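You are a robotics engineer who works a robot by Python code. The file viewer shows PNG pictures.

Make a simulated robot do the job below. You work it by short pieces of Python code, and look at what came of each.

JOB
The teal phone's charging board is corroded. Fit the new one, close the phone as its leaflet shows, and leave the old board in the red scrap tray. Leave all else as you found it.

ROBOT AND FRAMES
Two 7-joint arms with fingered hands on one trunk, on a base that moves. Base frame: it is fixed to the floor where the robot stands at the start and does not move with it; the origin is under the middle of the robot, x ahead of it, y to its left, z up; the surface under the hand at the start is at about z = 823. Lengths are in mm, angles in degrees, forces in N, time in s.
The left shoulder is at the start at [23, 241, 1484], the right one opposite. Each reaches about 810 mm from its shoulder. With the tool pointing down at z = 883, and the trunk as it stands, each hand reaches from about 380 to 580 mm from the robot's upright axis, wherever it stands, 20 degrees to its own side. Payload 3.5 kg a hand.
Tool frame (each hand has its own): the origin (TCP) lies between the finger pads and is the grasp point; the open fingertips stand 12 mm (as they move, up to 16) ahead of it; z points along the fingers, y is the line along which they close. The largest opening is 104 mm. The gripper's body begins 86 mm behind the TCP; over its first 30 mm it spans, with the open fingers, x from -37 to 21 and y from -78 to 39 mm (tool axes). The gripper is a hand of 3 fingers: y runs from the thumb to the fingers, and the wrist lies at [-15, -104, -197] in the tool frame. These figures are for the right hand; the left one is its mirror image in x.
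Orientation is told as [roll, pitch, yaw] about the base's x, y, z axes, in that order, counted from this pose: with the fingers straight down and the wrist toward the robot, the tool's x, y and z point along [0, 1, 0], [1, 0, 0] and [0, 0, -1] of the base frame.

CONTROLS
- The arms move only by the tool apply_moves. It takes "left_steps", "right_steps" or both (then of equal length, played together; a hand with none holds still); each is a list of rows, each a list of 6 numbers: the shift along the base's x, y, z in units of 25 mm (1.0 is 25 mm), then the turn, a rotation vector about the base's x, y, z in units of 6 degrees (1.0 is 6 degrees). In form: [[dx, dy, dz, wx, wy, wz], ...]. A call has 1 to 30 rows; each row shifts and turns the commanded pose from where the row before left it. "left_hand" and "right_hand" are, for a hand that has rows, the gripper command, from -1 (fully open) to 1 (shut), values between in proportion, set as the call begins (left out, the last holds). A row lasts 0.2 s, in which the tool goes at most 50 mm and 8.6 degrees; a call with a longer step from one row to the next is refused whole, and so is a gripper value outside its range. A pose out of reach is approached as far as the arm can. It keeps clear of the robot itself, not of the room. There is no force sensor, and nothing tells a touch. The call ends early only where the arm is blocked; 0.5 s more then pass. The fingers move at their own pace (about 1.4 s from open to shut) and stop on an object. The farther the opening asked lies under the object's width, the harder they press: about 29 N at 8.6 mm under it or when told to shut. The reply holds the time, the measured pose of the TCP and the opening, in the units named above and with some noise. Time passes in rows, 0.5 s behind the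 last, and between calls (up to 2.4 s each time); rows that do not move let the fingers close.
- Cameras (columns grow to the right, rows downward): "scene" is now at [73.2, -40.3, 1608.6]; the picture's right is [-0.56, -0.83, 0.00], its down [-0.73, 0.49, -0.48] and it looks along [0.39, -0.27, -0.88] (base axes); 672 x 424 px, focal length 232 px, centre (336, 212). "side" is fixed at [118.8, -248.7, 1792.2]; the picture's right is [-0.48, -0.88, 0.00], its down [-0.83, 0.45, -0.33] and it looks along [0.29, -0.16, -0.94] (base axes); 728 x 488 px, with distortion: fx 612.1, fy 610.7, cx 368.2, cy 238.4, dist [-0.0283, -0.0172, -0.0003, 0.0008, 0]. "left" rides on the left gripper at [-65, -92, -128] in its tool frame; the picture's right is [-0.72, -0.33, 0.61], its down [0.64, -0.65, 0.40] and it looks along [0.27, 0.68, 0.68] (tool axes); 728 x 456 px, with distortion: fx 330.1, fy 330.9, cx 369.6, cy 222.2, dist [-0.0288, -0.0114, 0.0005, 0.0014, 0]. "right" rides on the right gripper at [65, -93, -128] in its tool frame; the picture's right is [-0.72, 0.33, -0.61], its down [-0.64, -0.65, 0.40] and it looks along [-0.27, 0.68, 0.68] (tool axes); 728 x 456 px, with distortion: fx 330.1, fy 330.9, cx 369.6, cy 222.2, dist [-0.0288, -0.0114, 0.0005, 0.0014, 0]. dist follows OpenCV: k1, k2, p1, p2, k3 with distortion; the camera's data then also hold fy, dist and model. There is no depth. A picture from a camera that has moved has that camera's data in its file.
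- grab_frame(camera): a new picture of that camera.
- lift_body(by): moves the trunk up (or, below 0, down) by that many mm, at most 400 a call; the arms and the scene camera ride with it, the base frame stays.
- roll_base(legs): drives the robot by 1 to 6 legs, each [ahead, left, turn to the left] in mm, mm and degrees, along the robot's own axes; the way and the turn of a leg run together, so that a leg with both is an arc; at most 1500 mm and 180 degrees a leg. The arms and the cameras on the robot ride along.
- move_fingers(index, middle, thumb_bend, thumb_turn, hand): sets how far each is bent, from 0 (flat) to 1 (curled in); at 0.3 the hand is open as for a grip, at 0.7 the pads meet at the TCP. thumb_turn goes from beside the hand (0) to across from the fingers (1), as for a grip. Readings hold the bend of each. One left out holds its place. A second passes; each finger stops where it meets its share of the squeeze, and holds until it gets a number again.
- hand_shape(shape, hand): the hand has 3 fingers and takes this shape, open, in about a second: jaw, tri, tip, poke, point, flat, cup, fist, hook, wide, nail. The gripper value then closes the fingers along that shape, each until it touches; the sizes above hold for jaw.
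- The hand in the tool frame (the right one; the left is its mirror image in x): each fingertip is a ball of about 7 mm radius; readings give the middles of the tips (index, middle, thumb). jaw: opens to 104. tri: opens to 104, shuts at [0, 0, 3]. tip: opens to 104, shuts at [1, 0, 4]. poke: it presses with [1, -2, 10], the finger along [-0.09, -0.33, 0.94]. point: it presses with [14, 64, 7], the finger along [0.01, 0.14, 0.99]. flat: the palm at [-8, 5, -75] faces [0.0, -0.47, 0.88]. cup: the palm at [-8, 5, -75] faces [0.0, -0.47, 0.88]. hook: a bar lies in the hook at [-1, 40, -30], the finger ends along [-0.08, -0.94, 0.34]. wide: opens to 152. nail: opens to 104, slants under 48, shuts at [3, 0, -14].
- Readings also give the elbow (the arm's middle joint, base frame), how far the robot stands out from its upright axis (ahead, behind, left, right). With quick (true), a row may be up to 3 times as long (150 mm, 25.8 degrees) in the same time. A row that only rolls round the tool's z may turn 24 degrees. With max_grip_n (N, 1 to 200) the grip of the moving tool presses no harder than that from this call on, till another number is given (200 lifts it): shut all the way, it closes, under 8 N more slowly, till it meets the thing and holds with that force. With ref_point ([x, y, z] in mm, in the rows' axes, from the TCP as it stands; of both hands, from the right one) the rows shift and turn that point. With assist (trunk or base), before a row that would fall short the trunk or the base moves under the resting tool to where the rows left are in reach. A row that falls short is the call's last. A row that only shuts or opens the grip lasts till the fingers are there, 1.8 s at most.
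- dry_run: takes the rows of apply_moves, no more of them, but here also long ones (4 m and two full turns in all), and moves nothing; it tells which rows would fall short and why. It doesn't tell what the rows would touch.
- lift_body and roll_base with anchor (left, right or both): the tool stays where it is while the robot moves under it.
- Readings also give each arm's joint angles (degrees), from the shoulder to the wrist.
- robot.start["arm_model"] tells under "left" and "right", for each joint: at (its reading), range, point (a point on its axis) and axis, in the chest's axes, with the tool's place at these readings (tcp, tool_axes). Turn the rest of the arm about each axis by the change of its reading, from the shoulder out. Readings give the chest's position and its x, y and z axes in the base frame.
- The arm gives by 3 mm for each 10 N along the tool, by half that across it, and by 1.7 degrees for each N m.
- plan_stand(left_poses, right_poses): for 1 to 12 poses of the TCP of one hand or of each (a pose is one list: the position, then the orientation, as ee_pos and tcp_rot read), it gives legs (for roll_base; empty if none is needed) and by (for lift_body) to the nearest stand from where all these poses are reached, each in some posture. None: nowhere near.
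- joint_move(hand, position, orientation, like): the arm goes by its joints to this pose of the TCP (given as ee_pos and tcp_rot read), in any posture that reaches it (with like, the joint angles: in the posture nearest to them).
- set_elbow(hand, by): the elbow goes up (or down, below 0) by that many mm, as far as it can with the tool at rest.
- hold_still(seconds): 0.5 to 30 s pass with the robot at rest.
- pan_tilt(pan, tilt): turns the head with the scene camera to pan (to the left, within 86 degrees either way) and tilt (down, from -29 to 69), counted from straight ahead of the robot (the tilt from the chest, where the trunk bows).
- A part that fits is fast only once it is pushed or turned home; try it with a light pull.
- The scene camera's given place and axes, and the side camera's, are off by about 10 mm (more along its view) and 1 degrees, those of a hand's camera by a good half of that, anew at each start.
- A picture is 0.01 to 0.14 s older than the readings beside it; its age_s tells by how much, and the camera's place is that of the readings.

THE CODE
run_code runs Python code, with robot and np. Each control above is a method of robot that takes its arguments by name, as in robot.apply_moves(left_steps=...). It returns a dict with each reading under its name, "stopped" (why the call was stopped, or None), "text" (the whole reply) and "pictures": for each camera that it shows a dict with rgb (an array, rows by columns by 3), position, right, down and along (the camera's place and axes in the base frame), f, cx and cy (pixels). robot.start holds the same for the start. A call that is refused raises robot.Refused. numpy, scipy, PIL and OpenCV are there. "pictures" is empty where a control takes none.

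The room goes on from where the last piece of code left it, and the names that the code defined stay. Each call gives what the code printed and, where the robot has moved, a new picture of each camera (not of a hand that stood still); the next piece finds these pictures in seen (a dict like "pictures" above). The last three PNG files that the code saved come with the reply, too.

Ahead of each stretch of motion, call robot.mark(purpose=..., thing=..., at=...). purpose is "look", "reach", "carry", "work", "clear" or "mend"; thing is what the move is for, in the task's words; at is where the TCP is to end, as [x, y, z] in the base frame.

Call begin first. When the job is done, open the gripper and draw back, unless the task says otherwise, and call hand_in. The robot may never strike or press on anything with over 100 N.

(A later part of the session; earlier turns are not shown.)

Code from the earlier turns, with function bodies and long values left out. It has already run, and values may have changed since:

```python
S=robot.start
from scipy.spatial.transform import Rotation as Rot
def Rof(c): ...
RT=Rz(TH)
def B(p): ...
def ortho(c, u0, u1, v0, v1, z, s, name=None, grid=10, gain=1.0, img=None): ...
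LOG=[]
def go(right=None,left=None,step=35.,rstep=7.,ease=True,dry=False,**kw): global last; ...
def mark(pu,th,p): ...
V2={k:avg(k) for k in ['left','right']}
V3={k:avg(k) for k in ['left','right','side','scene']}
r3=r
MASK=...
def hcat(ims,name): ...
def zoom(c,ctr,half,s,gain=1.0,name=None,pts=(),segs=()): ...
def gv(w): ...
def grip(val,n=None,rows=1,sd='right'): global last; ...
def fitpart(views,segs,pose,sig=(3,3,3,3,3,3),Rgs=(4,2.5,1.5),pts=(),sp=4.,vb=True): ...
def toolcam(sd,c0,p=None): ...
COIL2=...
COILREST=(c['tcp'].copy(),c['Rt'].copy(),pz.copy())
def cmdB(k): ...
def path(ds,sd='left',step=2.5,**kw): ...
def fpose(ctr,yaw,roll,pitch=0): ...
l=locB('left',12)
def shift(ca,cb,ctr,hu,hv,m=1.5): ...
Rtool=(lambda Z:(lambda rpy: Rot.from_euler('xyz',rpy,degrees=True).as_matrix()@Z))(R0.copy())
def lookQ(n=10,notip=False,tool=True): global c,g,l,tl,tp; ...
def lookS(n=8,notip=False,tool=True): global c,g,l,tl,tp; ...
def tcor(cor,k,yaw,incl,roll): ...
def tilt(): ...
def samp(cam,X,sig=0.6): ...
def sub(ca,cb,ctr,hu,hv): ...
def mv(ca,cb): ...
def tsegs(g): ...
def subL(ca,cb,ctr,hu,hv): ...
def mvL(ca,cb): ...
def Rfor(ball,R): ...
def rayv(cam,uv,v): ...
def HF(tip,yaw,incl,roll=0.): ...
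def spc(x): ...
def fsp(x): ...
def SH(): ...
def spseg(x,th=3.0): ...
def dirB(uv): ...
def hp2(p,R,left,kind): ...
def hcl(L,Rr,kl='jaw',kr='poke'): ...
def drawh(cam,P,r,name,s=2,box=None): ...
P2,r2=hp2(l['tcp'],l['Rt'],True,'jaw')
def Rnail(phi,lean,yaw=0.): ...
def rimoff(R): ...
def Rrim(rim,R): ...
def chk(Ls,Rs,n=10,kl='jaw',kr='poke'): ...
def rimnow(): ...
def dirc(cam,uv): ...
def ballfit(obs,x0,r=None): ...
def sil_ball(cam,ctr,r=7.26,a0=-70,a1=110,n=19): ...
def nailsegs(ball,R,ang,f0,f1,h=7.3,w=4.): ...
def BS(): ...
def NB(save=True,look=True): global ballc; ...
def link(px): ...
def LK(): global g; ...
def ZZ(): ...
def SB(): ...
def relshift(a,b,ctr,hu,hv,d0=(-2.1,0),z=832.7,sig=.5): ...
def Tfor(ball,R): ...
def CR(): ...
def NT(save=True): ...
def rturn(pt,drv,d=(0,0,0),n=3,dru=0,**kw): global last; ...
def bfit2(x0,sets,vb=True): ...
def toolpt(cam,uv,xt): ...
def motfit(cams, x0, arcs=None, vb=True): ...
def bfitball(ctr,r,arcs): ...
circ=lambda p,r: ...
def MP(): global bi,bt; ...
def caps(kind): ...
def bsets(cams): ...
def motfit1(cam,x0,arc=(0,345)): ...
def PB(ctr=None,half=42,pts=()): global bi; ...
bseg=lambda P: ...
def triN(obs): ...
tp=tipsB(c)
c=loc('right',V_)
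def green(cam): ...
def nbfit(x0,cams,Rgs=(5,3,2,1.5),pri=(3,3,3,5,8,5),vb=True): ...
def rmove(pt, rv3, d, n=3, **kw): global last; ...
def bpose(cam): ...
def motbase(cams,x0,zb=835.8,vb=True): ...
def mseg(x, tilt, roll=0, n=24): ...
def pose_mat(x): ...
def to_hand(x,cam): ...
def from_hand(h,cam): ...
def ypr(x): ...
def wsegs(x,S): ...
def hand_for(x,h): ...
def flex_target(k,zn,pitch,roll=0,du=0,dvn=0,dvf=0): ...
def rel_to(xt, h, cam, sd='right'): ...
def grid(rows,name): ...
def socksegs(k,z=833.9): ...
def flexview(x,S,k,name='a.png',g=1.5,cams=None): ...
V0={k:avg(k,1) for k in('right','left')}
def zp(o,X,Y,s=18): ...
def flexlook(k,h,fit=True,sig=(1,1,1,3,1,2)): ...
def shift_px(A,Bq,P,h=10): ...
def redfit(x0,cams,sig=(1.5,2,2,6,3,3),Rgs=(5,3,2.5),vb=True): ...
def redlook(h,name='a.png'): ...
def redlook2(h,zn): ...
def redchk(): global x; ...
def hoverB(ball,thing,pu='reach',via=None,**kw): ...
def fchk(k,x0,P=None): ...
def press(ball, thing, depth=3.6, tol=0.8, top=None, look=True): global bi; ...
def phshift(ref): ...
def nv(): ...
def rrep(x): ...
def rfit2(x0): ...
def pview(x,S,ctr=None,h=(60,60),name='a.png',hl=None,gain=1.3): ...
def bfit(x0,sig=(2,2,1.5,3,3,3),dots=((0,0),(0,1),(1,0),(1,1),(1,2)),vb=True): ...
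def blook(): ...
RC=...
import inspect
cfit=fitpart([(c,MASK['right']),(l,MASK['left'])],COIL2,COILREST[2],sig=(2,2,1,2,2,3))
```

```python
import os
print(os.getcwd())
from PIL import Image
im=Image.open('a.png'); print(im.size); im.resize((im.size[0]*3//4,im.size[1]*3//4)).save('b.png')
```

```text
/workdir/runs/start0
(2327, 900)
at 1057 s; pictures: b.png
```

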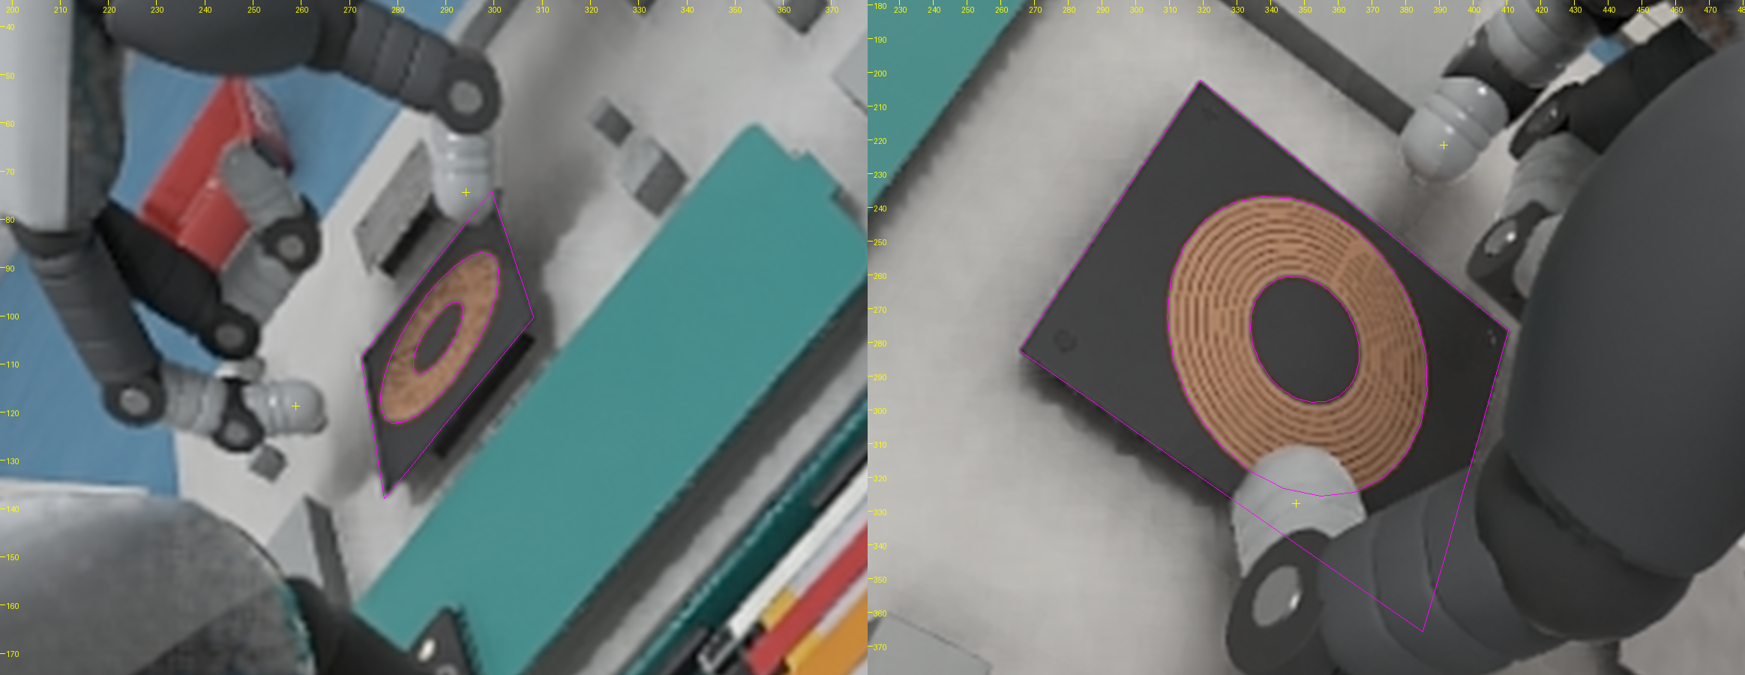

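```python
def pv(x,S,ctr=None,h=(110,90),hl=(70,57),gain=1.3,name='a.png',H=330):
    ctr=x[:3] if ctr is None else ctr
    hcat([zoom(l,ctr,hl,H/hl[1],gain=gain,segs=wsegs(x,S),pts=[tp[0],tp[2]]),zoom(c,ctr,h,H/h[1],gain=gain,segs=wsegs(x,S),pts=[tp[0],tp[2]])],name)
tgt=np.array([546.1,-366.6,830.6]); mark('reach','coil',tgt)
d=tgt-c['tcp']; print(d)
r=path([d*[1,1,.5],d*[0,0,.5]],sd='right',step=3.5)
lookS(tool=False)
cfit=fitpart([(c,MASK['right']),(l,MASK['left'])],COIL2,cfit,sig=(2,2,1,2,2,3))
pv(cfit,COIL2)
```

```text
[ -1.04   1.33 -12.75]
right t 1058.4 bench [ 545.68 -363.44  830.  ] [ 1.7  -0.8  -4.68] w 57.2 tips [[-0.4, 36.5, -7.0], [-9.1, -3.7, -47.8], [-0.1, -35.9, -7.5]] bend [0.52, 0.93, 0.38, 1.0] stop None []
R [ 544.86 -365.14  830.24] idx [ 581.1  -368.76  837.68] th [ 508.97 -362.47  837.28] | L [520.67 -40.76 867.74] -cmd [ 0.67 -0.76 -0.26] model [433.13 -41.97 857.82]
pose [ 544.83 -366.48  833.74   -0.15    0.16   -4.4 ] n [99, 155] med 0.15 sd [0.05 0.04 0.05 0.1  0.09 0.11]
origin (219, 47) s 5.7894736842105265; origin (259, 181) s 3.6666666666666665;
at 1058 s; pictures: scene, right, side, a.png
```

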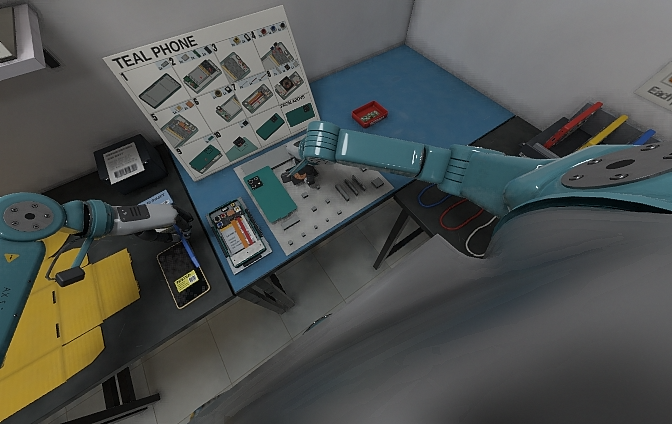

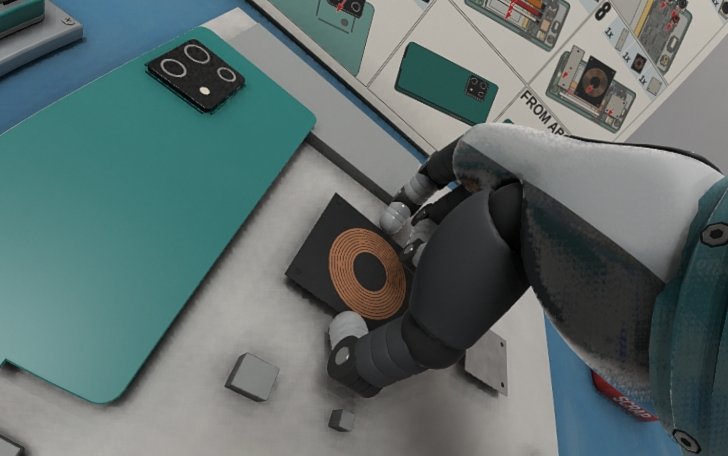

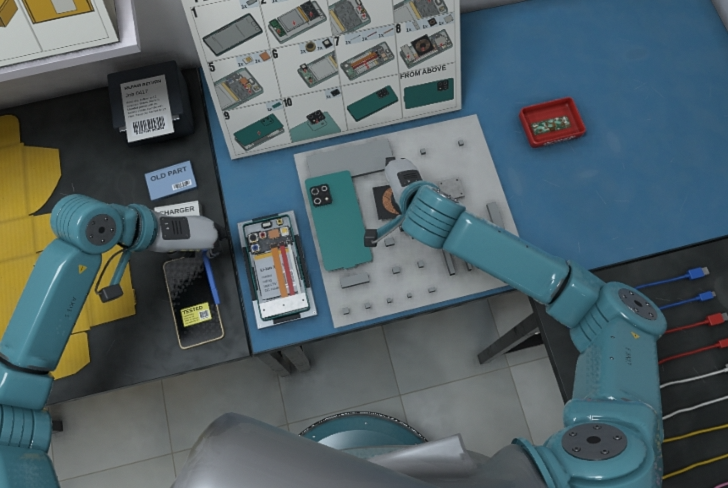

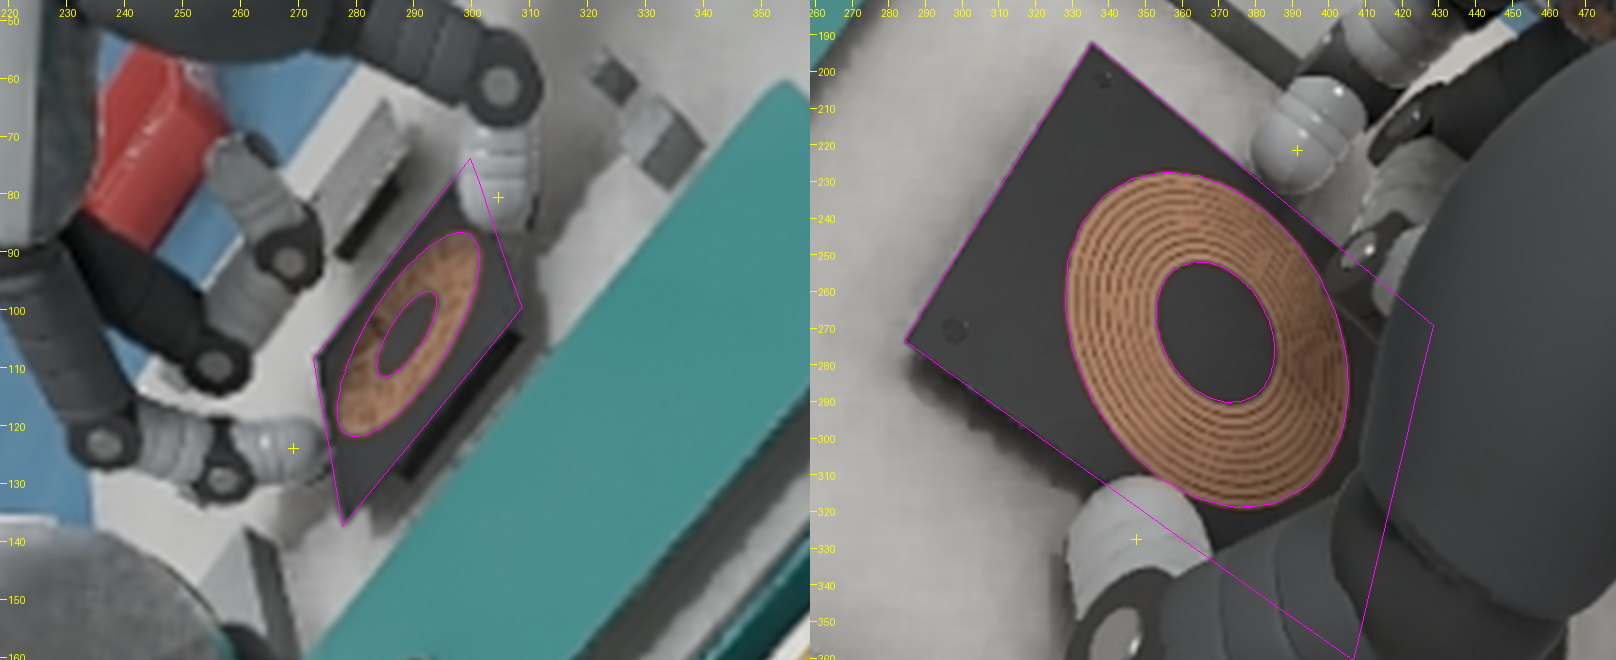

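```python
r=path([(0.6,-1.2,0.1)],sd='right',step=3)
r=grip(gv(48.5),5,rows=6)
lookS(tool=False)
cfit=fitpart([(c,MASK['right']),(l,MASK['left'])],COIL2,cfit,sig=(2,2,1,2,2,3))
pv(cfit,COIL2)
```

```text
right t 1058.9 bench [ 546.67 -364.84  829.1 ] [ 1.7  -0.9  -4.68] w 57.2 tips [[-0.4, 36.5, -7.0], [-9.1, -3.7, -47.8], [-0.1, -35.9, -7.5]] bend [0.52, 0.93, 0.38, 1.0] stop None []
right t 1060.7 bench [ 546.58 -364.86  829.3 ] [ 1.7  -0.9  -4.68] w 52.9 tips [[0.7, 29.5, -11.8], [-9.1, -2.6, -56.5], [-0.7, -30.5, -10.7]] bend [0.61, 0.99, 0.38, 1.0] stop None []
R [ 546.61 -366.22  830.22] idx [ 575.87 -368.25  842.43] th [ 515.99 -364.7   840.48] | L [520.73 -40.64 867.89] -cmd [ 0.73 -0.64 -0.11] model [433.19 -41.84 857.95]
pose [ 546.09 -367.43  834.05   -0.3     0.82   -2.75] n [63, 137] med 0.38 sd [0.08 0.05 0.07 0.12 0.15 0.11]
origin (218, 48) s 5.7894736842105265; origin (259, 181) s 3.6666666666666665;
at 1061 s; pictures: scene, right, side, a.png
```

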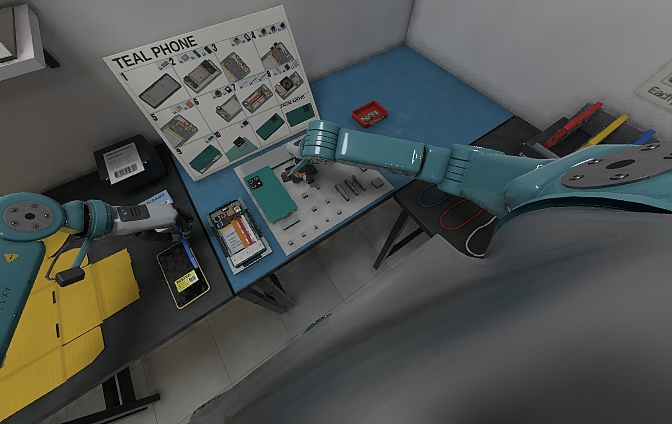

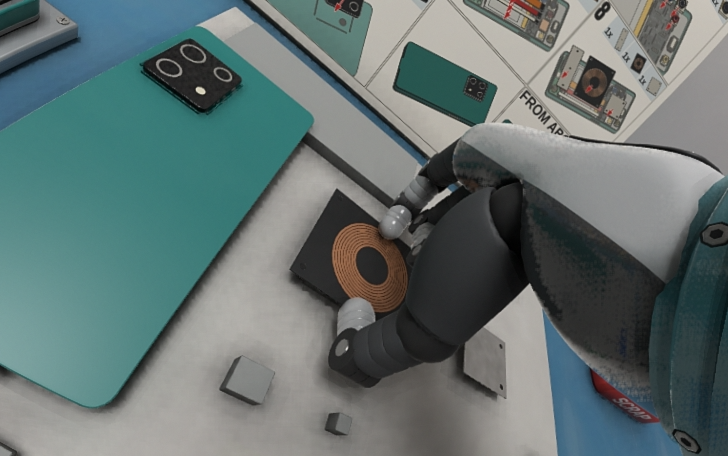

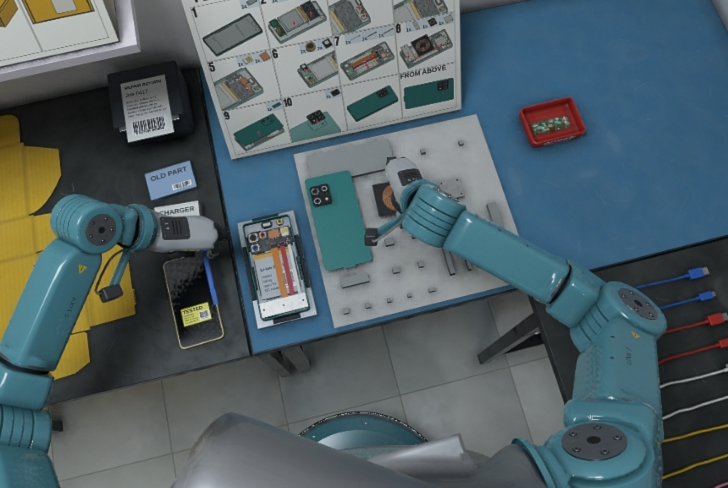

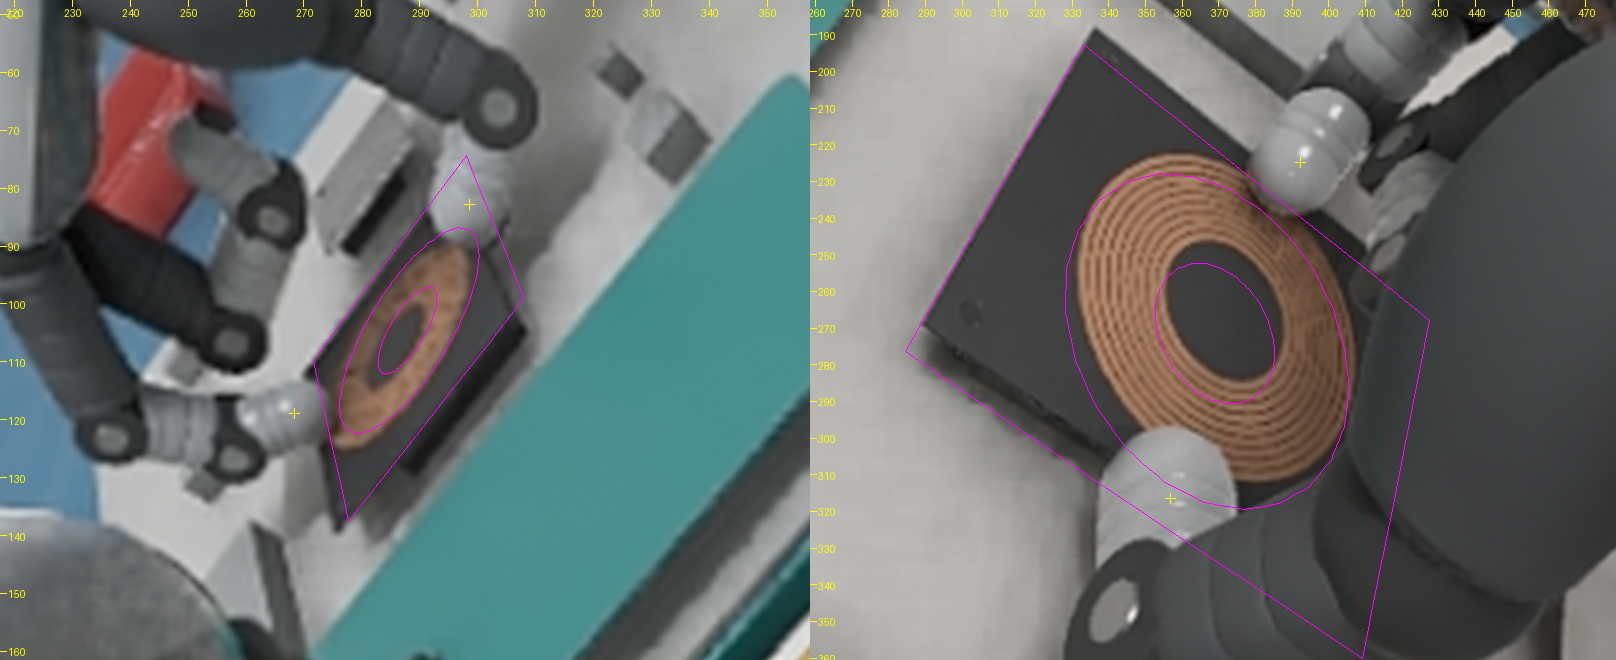

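```python
x0=np.array([544,-366.5,836,0,0,-4.4])
cfit=fitpart([(c,MASK['right']),(l,MASK['left'])],COIL2,x0,sig=(3,3,3,3,3,3),Rgs=(6,4,2.5,1.5))
pv(cfit,COIL2)
H=to_hand(cfit,c); print(H[0], ypr(cfit))
# earlier coil carry readings
for i,q in enumerate(LOG):
    try:
        a=q['right'] if 'right' in q else None
    except: a=None
print(list(LOG[-1].keys()))
```

```text
pose [ 550.61 -367.75  833.91   -0.24    0.38   -2.81] n [103, 154] med 0.16 sd [0.06 0.04 0.05 0.1  0.1  0.11]
origin (216, 50) s 5.7894736842105265; origin (262, 175) s 3.6666666666666665; [-1.09  4.17 -3.67] [-2.81  0.38 -0.25]
['stopped', 'text', 'time_s', 'left_ee_pos', 'left_tcp_rot', 'left_width', 'left_shape', 'left_bend', 'left_fingertips', 'left_joint angles', 'left_elbow', 'right_ee_pos', 'right_tcp_rot', 'right_width', 'right_shape', 'right_bend', 'right_fingertips', 'right_joint angles', 'right_elbow', "right joints allow a turn about the tool's z of", 'trunk travel left (down, up)', 'robot x, y, heading', 'stands out', 'chest position', 'chest axes', 'head pan, tilt', 'pictures']
at 1061 s; pictures: a.png
```

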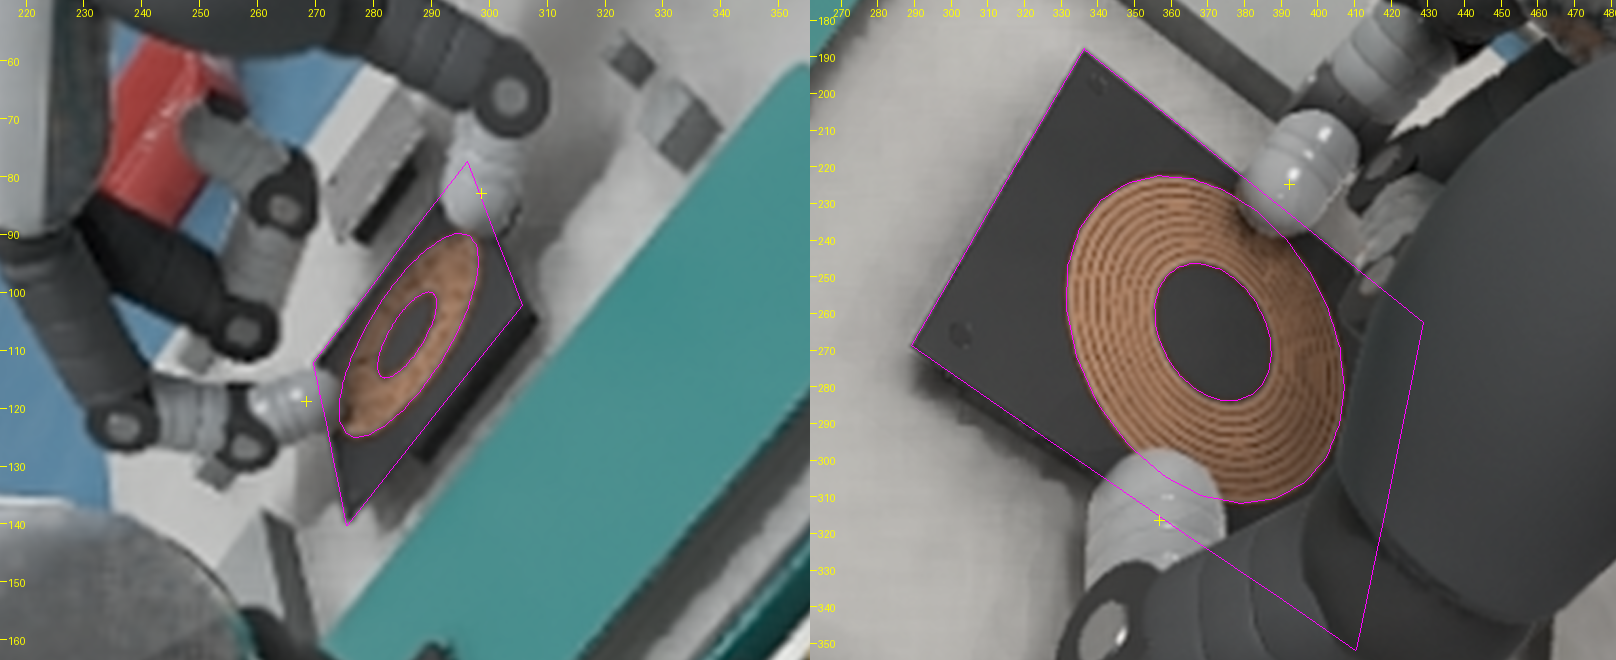

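```python
for i,q in enumerate(LOG):
    if 'right_ee_pos' not in q: continue
    p=B(np.array(q['right_ee_pos']))
    if q['right_shape']=='nail' and 44<q['right_width']<66 and q['time_s']<600:
        print(i,round(q['time_s'],1),p.round(1),np.round(q['right_tcp_rot'],1),q['right_width'],q['right_fingertips'][0],q['right_fingertips'][2],q['right_bend'])
```

```text
83 118.9 [ 467.6 -133.9  856.3] [ -0.3  -0.1 -14.8] 54.4 [0.8, 32.8, -8.8] [0.0, -34.4, -10.0] [0.56, 0.93, 0.38, 1.0]
84 119.7 [ 468.7 -133.8  839.9] [  0.   -1.1 -14.8] 56.0 [0.3, 34.9, -8.1] [-0.1, -35.8, -9.0] [0.53, 0.93, 0.38, 1.0]
85 120.4 [ 467.9 -135.1  836.6] [  0.1  -1.1 -14.8] 56.0 [0.3, 34.9, -8.1] [-0.1, -35.8, -9.0] [0.53, 0.93, 0.38, 1.0]
86 120.8 [ 466.6 -134.2  836.4] [  0.2  -1.1 -14.7] 55.7 [0.3, 34.9, -8.1] [-0.1, -35.5, -8.0] [0.53, 0.93, 0.38, 1.0]
87 122.0 [ 467.  -134.9  832.9] [  0.1  -1.1 -14.7] 53.3 [-0.4, 33.2, -10.2] [0.3, -33.0, -11.7] [0.56, 0.98, 0.38, 1.0]
88 122.9 [ 464.4 -135.2  834.6] [ -0.2  -4.  -14.7] 52.5 [1.2, 27.0, -11.7] [0.4, -31.0, -12.6] [0.63, 1.0, 0.38, 1.0]
89 123.7 [ 467.3 -134.2  834.5] [ -0.2  -3.9 -14.6] 52.6 [1.2, 27.0, -11.7] [-0.4, -34.0, -12.0] [0.63, 1.0, 0.38, 1.0]
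90 124.7 [ 472.  -136.   834.9] [  0.   -0.7 -14.6] 53.6 [0.3, 32.7, -9.9] [-0.6, -36.7, -9.6] [0.56, 0.93, 0.38, 1.0]
91 126.0 [ 474.3 -135.2  834.6] [ -0.2   3.8 -15. ] 52.5 [0.3, 32.7, -9.9] [0.3, -33.6, -11.7] [0.56, 0.93, 0.38, 1.0]
92 127.1 [ 473.6 -133.9  834.7] [  0.2   0.4 -14.9] 56.1 [0.0, 35.1, -6.5] [0.1, -36.5, -8.9] [0.53, 0.93, 0.38, 1.0]
93 128.0 [ 477.3 -133.3  836.2] [  0.3  -0.2 -14.8] 56.3 [0.0, 35.1, -6.5] [-0.8, -38.0, -8.7] [0.53, 0.93, 0.38, 1.0]
94 129.0 [ 478.2 -133.3  833.4] [  0.3  -0.5 -14.9] 53.9 [0.8, 31.8, -9.9] [-0.1, -34.1, -11.0] [0.56, 0.97, 0.38, 1.0]
95 130.1 [ 477.8 -134.3  843.8] [  0.2  -0.5 -14.9] 53.8 [-0.1, 32.1, -8.8] [-0.1, -32.8, -10.9] [0.56, 1.0, 0.38, 1.0]
96 133.1 [ 546.4 -356.3  833.3] [ -0.2  -0.2 -14.7] 47.3 [0.6, 30.7, -14.2] [0.8, -31.2, -12.8] [0.6, 0.93, 0.39, 1.0]
97 135.7 [ 484.6 -170.5  843.4] [  0.1  -2.  -22.9] 56.9 [0.1, 35.3, -6.8] [-0.1, -36.2, -8.2] [0.53, 0.93, 0.38, 1.0]
98 136.3 [ 485.4 -168.4  840.3] [  0.1  -2.  -22.8] 56.9 [0.1, 35.3, -6.8] [-0.1, -36.2, -8.2] [0.53, 0.93, 0.38, 1.0]
99 136.8 [ 485.7 -167.2  837.8] [  0.1  -2.2 -22.9] 56.8 [0.1, 35.3, -6.8] [-0.1, -36.2, -8.2] [0.53, 0.93, 0.38, 1.0]
100 137.7 [ 486.  -166.9  837.1] [  0.1  -2.  -22.9] 54.3 [0.4, 33.0, -9.0] [0.2, -34.1, -10.0] [0.56, 0.97, 0.38, 1.0]
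101 138.7 [ 486.4 -167.8  847.3] [  0.1  -2.  -22.9] 54.3 [0.4, 33.0, -9.0] [0.2, -34.1, -10.0] [0.56, 0.99, 0.38, 1.0]
102 141.3 [ 544.  -364.2  833.1] [  2.9  -0.9 -19. ] 54.3 [0.3, 31.4, -8.8] [0.2, -34.1, -10.0] [0.56, 0.99, 0.38, 1.0]
103 142.0 [ 546.7 -366.1  830.3] [  1.7  -0.9 -19. ] 54.3 [0.3, 31.4, -8.8] [0.2, -34.1, -10.0] [0.56, 0.99, 0.38, 1.0]
104 143.3 [ 546.2 -366.   829.8] [  1.7  -0.8 -19. ] 60.6 [0.5, 35.8, -3.6] [-0.9, -35.4, -5.8] [0.51, 0.99, 0.38, 1.0]
105 145.5 [ 516.4 -154.5  844.3] [ -0.2   1.2 -14.8] 59.9 [-0.7, 36.9, -5.3] [0.6, -38.1, -6.0] [0.51, 0.93, 0.38, 1.0]
106 146.3 [ 516.4 -154.9  844.4] [ -0.2   1.  -14.6] 58.7 [1.2, 28.1, -5.7] [0.1, -29.4, -7.0] [0.59, 0.95, 0.38, 1.0]
107 146.8 [ 516.4 -155.   844.4] [ -0.2   1.  -14.6] 55.4 [-0.2, 33.5, -8.3] [-0.3, -34.7, -7.8] [0.54, 0.93, 0.38, 1.0]
108 147.6 [ 515.8 -154.2  837. ] [  0.    2.4 -14.7] 56.4 [0.0, 34.6, -8.4] [0.3, -35.8, -9.2] [0.54, 0.93, 0.38, 1.0]
109 148.2 [ 510.7 -153.7  837. ] [  0.1   2.3 -14.7] 56.1 [0.3, 35.5, -8.4] [0.3, -35.8, -9.2] [0.52, 0.93, 0.38, 1.0]
110 149.1 [ 510.4 -153.6  836.7] [  0.2  -0.6 -14.6] 56.1 [0.3, 35.5, -8.4] [0.3, -35.8, -9.2] [0.53, 0.93, 0.38, 1.0]
111 149.9 [ 509.9 -152.9  838.4] [  0.2  -4.  -14.2] 55.6 [-0.4, 35.6, -8.5] [-0.9, -34.8, -10.2] [0.54, 0.93, 0.38, 1.0]
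112 151.3 [ 515.2 -155.   835.6] [  0.1   1.7 -15. ] 56.4 [-0.4, 35.6, -8.5] [0.5, -36.4, -9.8] [0.53, 0.93, 0.38, 1.0]
113 152.5 [ 509.5 -155.2  836.3] [  0.1   1.5 -15. ] 56.4 [-0.5, 36.9, -7.6] [0.5, -35.6, -9.8] [0.51, 0.93, 0.38, 1.0]
114 153.6 [ 508.1 -155.2  837.7] [  0.2  -2.7 -15. ] 55.7 [0.4, 34.0, -8.6] [-0.6, -35.9, -9.7] [0.54, 0.93, 0.38, 1.0]
115 154.4 [ 508.8 -155.5  839.6] [  0.   -4.2 -14.8] 55.8 [-0.7, 34.5, -7.8] [-0.1, -35.6, -8.5] [0.53, 0.93, 0.38, 1.0]
147 200.4 [ 546.7 -462.4  825.1] [  7.6   1.4 -19.6] 45.1 [1.0, 29.7, -14.6] [0.5, -29.4, -15.3] [0.61, 0.93, 0.41, 1.0]
at 1061 s; pictures: none, as the robot has not moved
```

```python
tgt=np.array([550.9,-367.9,829.3]); mark('mend','coil',tgt)
p0,Rr0=cmdB('right'); d=tgt-c['tcp']
dR=Rot.from_euler('z',1.7,degrees=True)*Rot.from_euler('y',0.9,degrees=True)*Rot.from_euler('x',-1.5,degrees=True)
Rn=dR.as_matrix()@Rr0; print(Rn.round(3), (Rn@c['Rt'].T@c['Rt']).round(3), c['Rt'].round(3))
r=path([(-1,0,3),(1,0,4)],sd='right',step=4)
r=go(right=[(p0+[d[0],d[1],7],Rn),(p0+d+[0,0,2.5],Rn)],step=3,ease=False,right_hand=gv(61),max_grip_n=200)
lookS(tool=False)
cfit=fitpart([(c,MASK['right']),(l,MASK['left'])],COIL2,cfit,sig=(2,2,1,2,2,3))
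pv(cfit,COIL2)
```

```text
[[ 0.04  1.    0.  ]
 [ 1.   -0.04  0.  ]
 [ 0.    0.   -1.  ]] [[ 0.04  1.    0.  ]
 [ 1.   -0.04  0.  ]
 [ 0.    0.   -1.  ]] [[ 0.08  1.    0.02]
 [ 1.   -0.08  0.03]
 [ 0.03  0.01 -1.  ]]
right t 1061.6 bench [ 546.23 -364.74  836.5 ] [ 1.7  -0.9  -4.68] w 50.6 tips [[0.5, 30.0, -12.1], [-8.4, -4.0, -49.0], [0.1, -31.7, -13.2]] bend [0.61, 0.94, 0.39, 1.0] stop None []
right t 1062.8 bench [ 550.54 -367.74  830.6 ] [-0.    0.2  -2.78] w 60.7 tips [[-0.7, 37.5, -3.8], [-9.3, -3.9, -47.6], [1.3, -38.3, -5.0]] bend [0.5, 0.93, 0.38, 1.0] stop None []
R [ 550.87 -367.29  831.77] idx [ 588.31 -369.78  835.42] th [ 512.7  -364.16  836.92] | L [520.72 -40.72 867.78] -cmd [ 0.72 -0.72 -0.22] model [433.18 -41.9  857.84]
pose [ 550.74 -367.82  833.84   -0.2     0.27   -2.85] n [104, 161] med 0.18 sd [0.05 0.04 0.05 0.1  0.1  0.11]
origin (216, 50) s 5.7894736842105265; origin (257, 181) s 3.6666666666666665;
at 1063 s; pictures: scene, right, side, a.png
```

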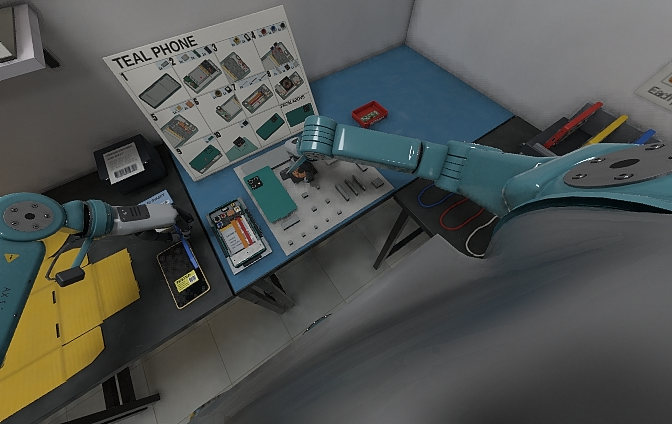

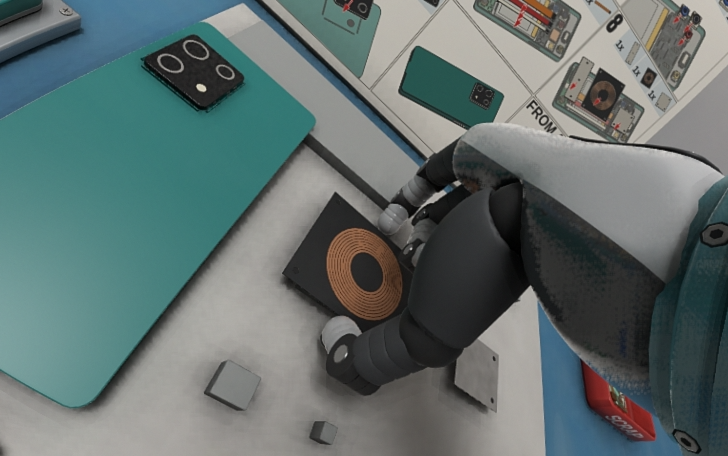

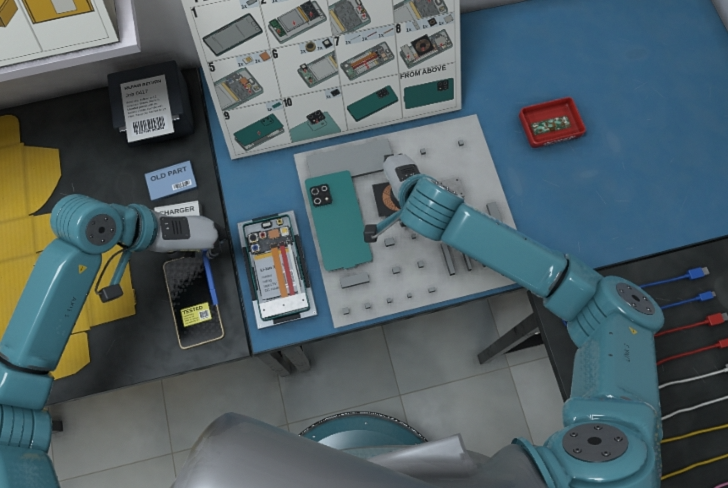

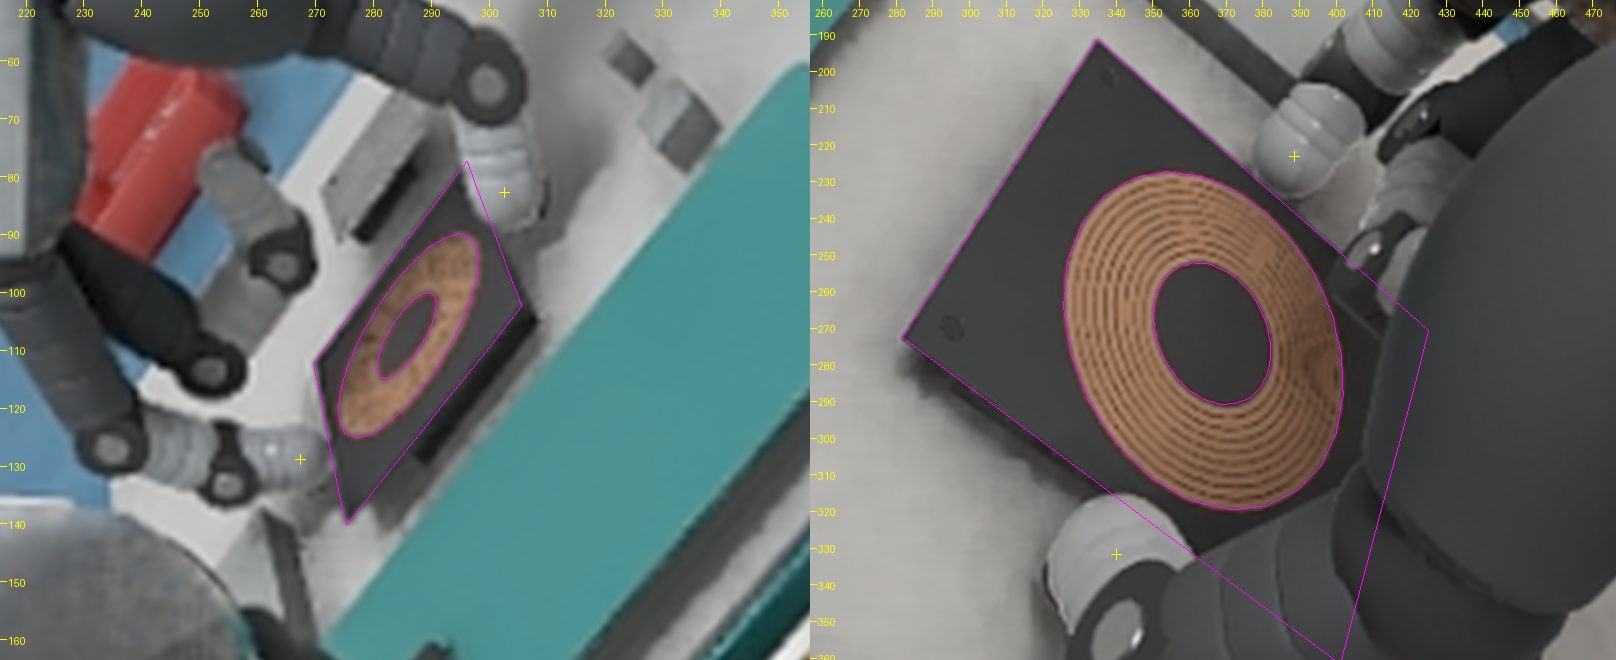

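```python
r=path([(0.1,-0.4,-2.3)],sd='right',step=3)
lookS(tool=False)
if abs(c['tcp'][2]-829.5)<0.5 and abs(c['tcp'][0]-550.9)<0.9:
    r=grip(gv(48.5),5,rows=7)
    lookS(tool=False)
cfit=fitpart([(c,MASK['right']),(l,MASK['left'])],COIL2,cfit,sig=(2,2,2,2,2,3),Rgs=(6,4,2.5,1.5))
H=to_hand(cfit,c); print(H[0], ypr(cfit))
pv(cfit,COIL2)
```

```text
right t 1063.3 bench [ 550.69 -367.5   828.6 ] [-0.    0.2  -2.78] w 60.7 tips [[-0.7, 37.5, -3.8], [-9.3, -3.9, -47.6], [1.3, -38.3, -5.0]] bend [0.5, 0.93, 0.38, 1.0] stop None []
R [ 550.25 -368.02  829.45] idx [ 587.69 -370.48  833.14] th [ 512.07 -364.92  834.56] | L [520.71 -40.64 867.83] -cmd [ 0.71 -0.64 -0.17] model [433.17 -41.85 857.89]
right t 1065.3 bench [ 550.81 -367.57  828.8 ] [-0.    0.2  -2.78] w 52.4 tips [[1.4, 28.8, -11.2], [-9.1, -2.6, -57.6], [-0.8, -30.1, -10.7]] bend [0.61, 0.99, 0.38, 1.0] stop None []
R [ 550.35 -368.12  829.59] idx [ 579.21 -368.06  840.71] th [ 520.27 -367.49  840.37] | L [520.74 -40.65 867.89] -cmd [ 0.74 -0.65 -0.11] model [433.21 -41.83 857.94]
pose [ 552.33 -369.66  829.09   -2.29    0.29   -1.78] n [59, 104] med 0.34 sd [0.08 0.08 0.09 0.16 0.16 0.17]
[-1.44  2.06  0.5 ] [-1.78  0.25 -2.29]
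origin (218, 53) s 5.7894736842105265; origin (256, 181) s 3.6666666666666665;
at 1065 s; pictures: scene, right, side, a.png
```

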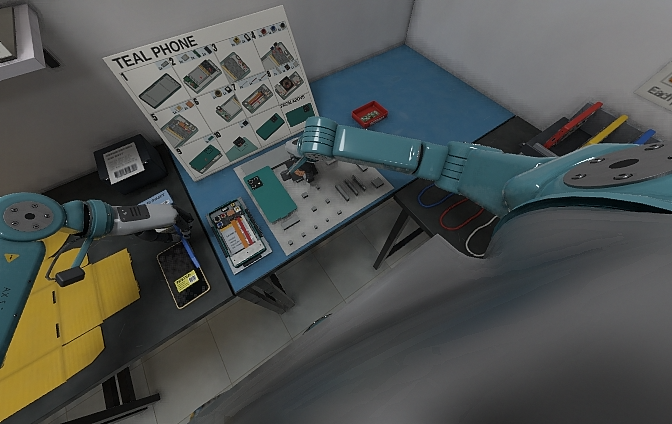

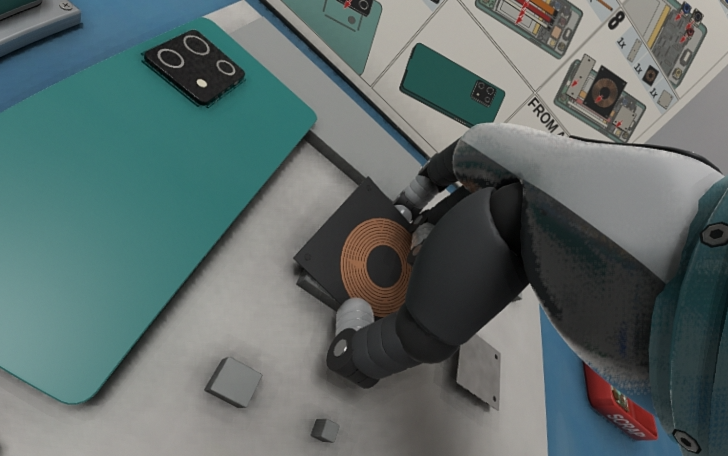

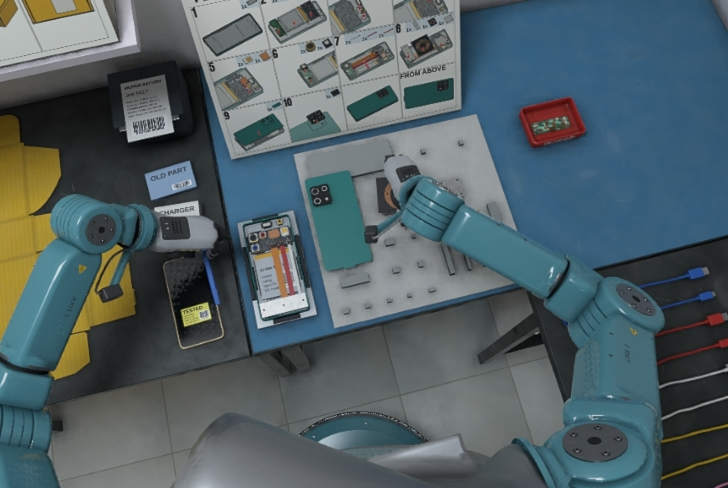

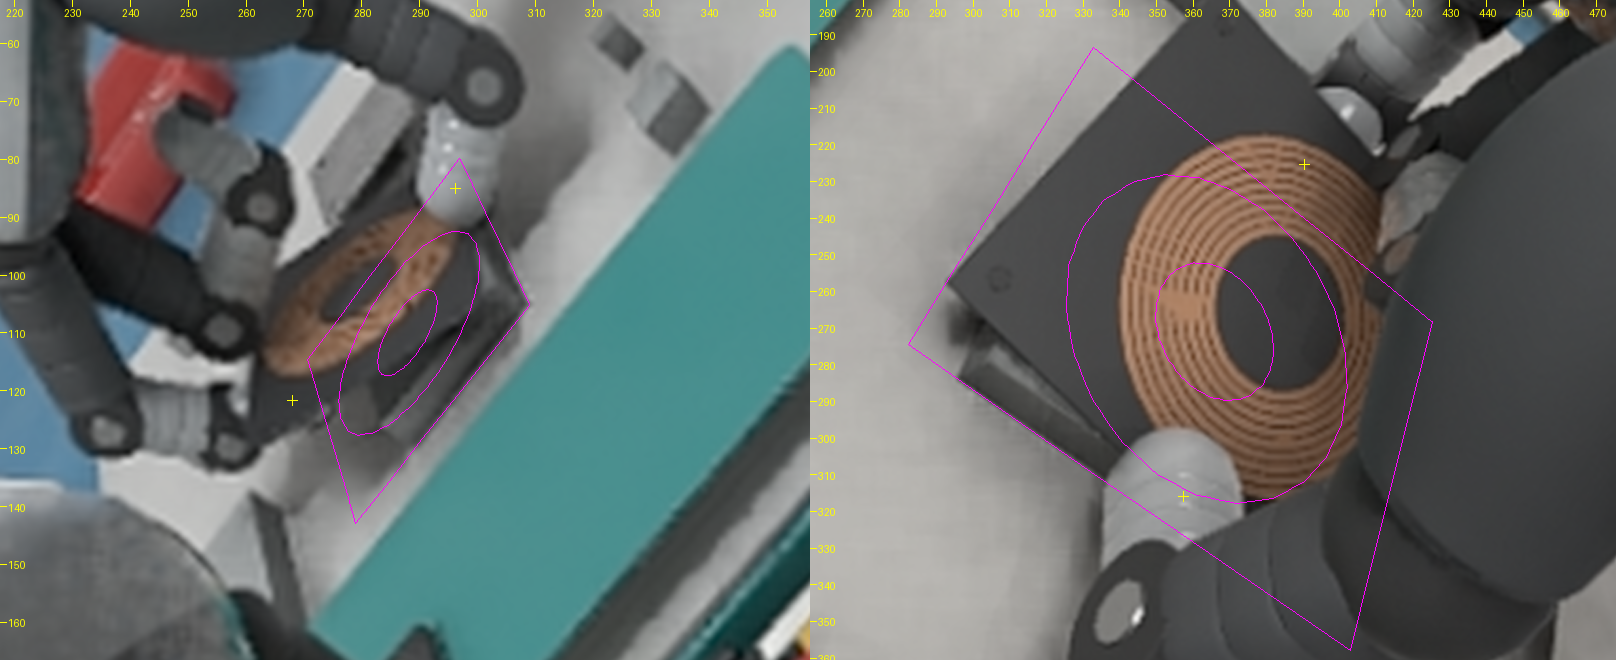

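```python
for pit in (-12,-16,-20):
    x0=fpose([553,-370,842],-3,0,pit)
    xx=fitpart([(c,MASK['right']),(l,MASK['left'])],COIL2,x0,sig=(4,4,4,5,5,5),Rgs=(9,7,5,4,2.5,1.5)); print(ypr(xx))
pv(xx,COIL2,gain=1.8)
rr=np.array([np.linalg.norm(np.array(a)[:2]) for a,e in COIL2]); print(np.unique(rr.round(1)))
```

```text
pose [ 551.31 -371.23  842.52    1.34  -16.14   -8.86] n [70, 148] med 0.17 sd [0.06 0.04 0.05 0.12 0.16 0.12]
[ -9.29 -15.97   2.66]
pose [ 551.31 -371.23  842.52    1.34  -16.15   -8.86] n [70, 148] med 0.17 sd [0.06 0.04 0.05 0.12 0.16 0.12]
[ -9.29 -15.97   2.66]
pose [ 551.31 -371.23  842.52    1.34  -16.15   -8.86] n [70, 148] med 0.17 sd [0.06 0.04 0.05 0.12 0.16 0.12]
[ -9.29 -15.98   2.66]
origin (209, 46) s 5.7894736842105265; origin (274, 176) s 3.6666666666666665; [10.6 25.1 47.8]
at 1065 s; pictures: a.png
```

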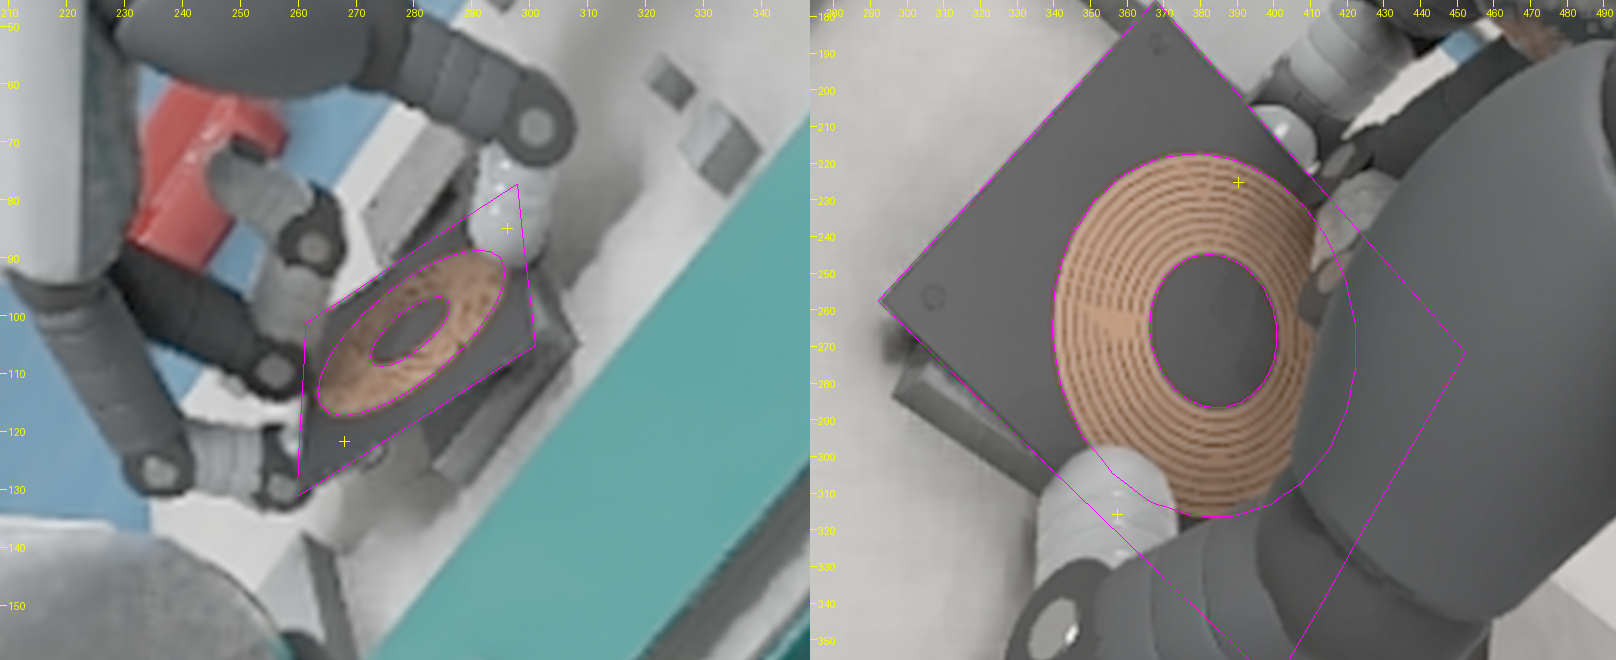

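```python
mark('mend','coil',[552,-360,858])
r=path([(1.2,0,1.5),(0,0,0.5),(0,0,0.5)],sd='right',step=3,right_hand=gv(70),max_grip_n=200)
r=path([(0,0,10),(-1,8,16)],sd='right',step=8)
lookS(tool=False)
cfit=fitpart([(c,MASK['right']),(l,MASK['left'])],COIL2,fpose([552,-371,833.85],-9,0,0),sig=(4,4,1,2,2,5),Rgs=(9,7,5,4,2.5,1.5)); print(ypr(cfit))
pv(cfit,COIL2,gain=1.5)
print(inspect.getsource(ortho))
```

```text
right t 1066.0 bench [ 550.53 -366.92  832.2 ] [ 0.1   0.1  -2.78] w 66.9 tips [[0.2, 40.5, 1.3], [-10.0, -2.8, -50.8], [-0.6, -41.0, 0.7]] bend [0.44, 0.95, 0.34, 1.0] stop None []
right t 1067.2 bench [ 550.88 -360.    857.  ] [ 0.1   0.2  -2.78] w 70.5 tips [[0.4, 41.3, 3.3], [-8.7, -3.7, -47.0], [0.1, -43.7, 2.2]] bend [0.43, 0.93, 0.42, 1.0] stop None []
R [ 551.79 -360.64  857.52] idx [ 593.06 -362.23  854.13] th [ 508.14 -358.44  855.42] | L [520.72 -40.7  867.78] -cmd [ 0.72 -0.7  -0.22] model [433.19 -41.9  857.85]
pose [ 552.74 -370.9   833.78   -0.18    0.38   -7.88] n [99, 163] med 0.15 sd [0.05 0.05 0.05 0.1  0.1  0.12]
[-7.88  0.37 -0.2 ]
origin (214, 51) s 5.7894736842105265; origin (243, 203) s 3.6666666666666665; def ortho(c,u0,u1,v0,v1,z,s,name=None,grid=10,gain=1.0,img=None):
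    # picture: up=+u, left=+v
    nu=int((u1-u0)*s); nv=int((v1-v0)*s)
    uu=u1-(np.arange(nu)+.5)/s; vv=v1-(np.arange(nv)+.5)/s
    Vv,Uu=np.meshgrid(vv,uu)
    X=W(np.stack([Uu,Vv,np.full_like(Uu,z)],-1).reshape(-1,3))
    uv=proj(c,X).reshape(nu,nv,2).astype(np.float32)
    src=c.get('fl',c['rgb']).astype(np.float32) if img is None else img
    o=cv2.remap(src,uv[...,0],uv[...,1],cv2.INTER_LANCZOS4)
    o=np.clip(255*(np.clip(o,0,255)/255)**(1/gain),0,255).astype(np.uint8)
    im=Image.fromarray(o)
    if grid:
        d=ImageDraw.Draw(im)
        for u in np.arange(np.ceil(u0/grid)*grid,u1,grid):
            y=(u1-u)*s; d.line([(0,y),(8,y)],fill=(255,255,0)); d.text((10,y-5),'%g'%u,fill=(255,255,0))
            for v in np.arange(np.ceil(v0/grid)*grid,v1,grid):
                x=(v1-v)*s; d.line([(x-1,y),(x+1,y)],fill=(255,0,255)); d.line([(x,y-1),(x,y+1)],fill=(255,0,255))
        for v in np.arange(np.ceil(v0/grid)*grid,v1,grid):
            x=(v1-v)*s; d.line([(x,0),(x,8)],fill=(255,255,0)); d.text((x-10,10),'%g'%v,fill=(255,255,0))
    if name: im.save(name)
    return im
at 1067 s; pictures: scene, right, side, a.png
```

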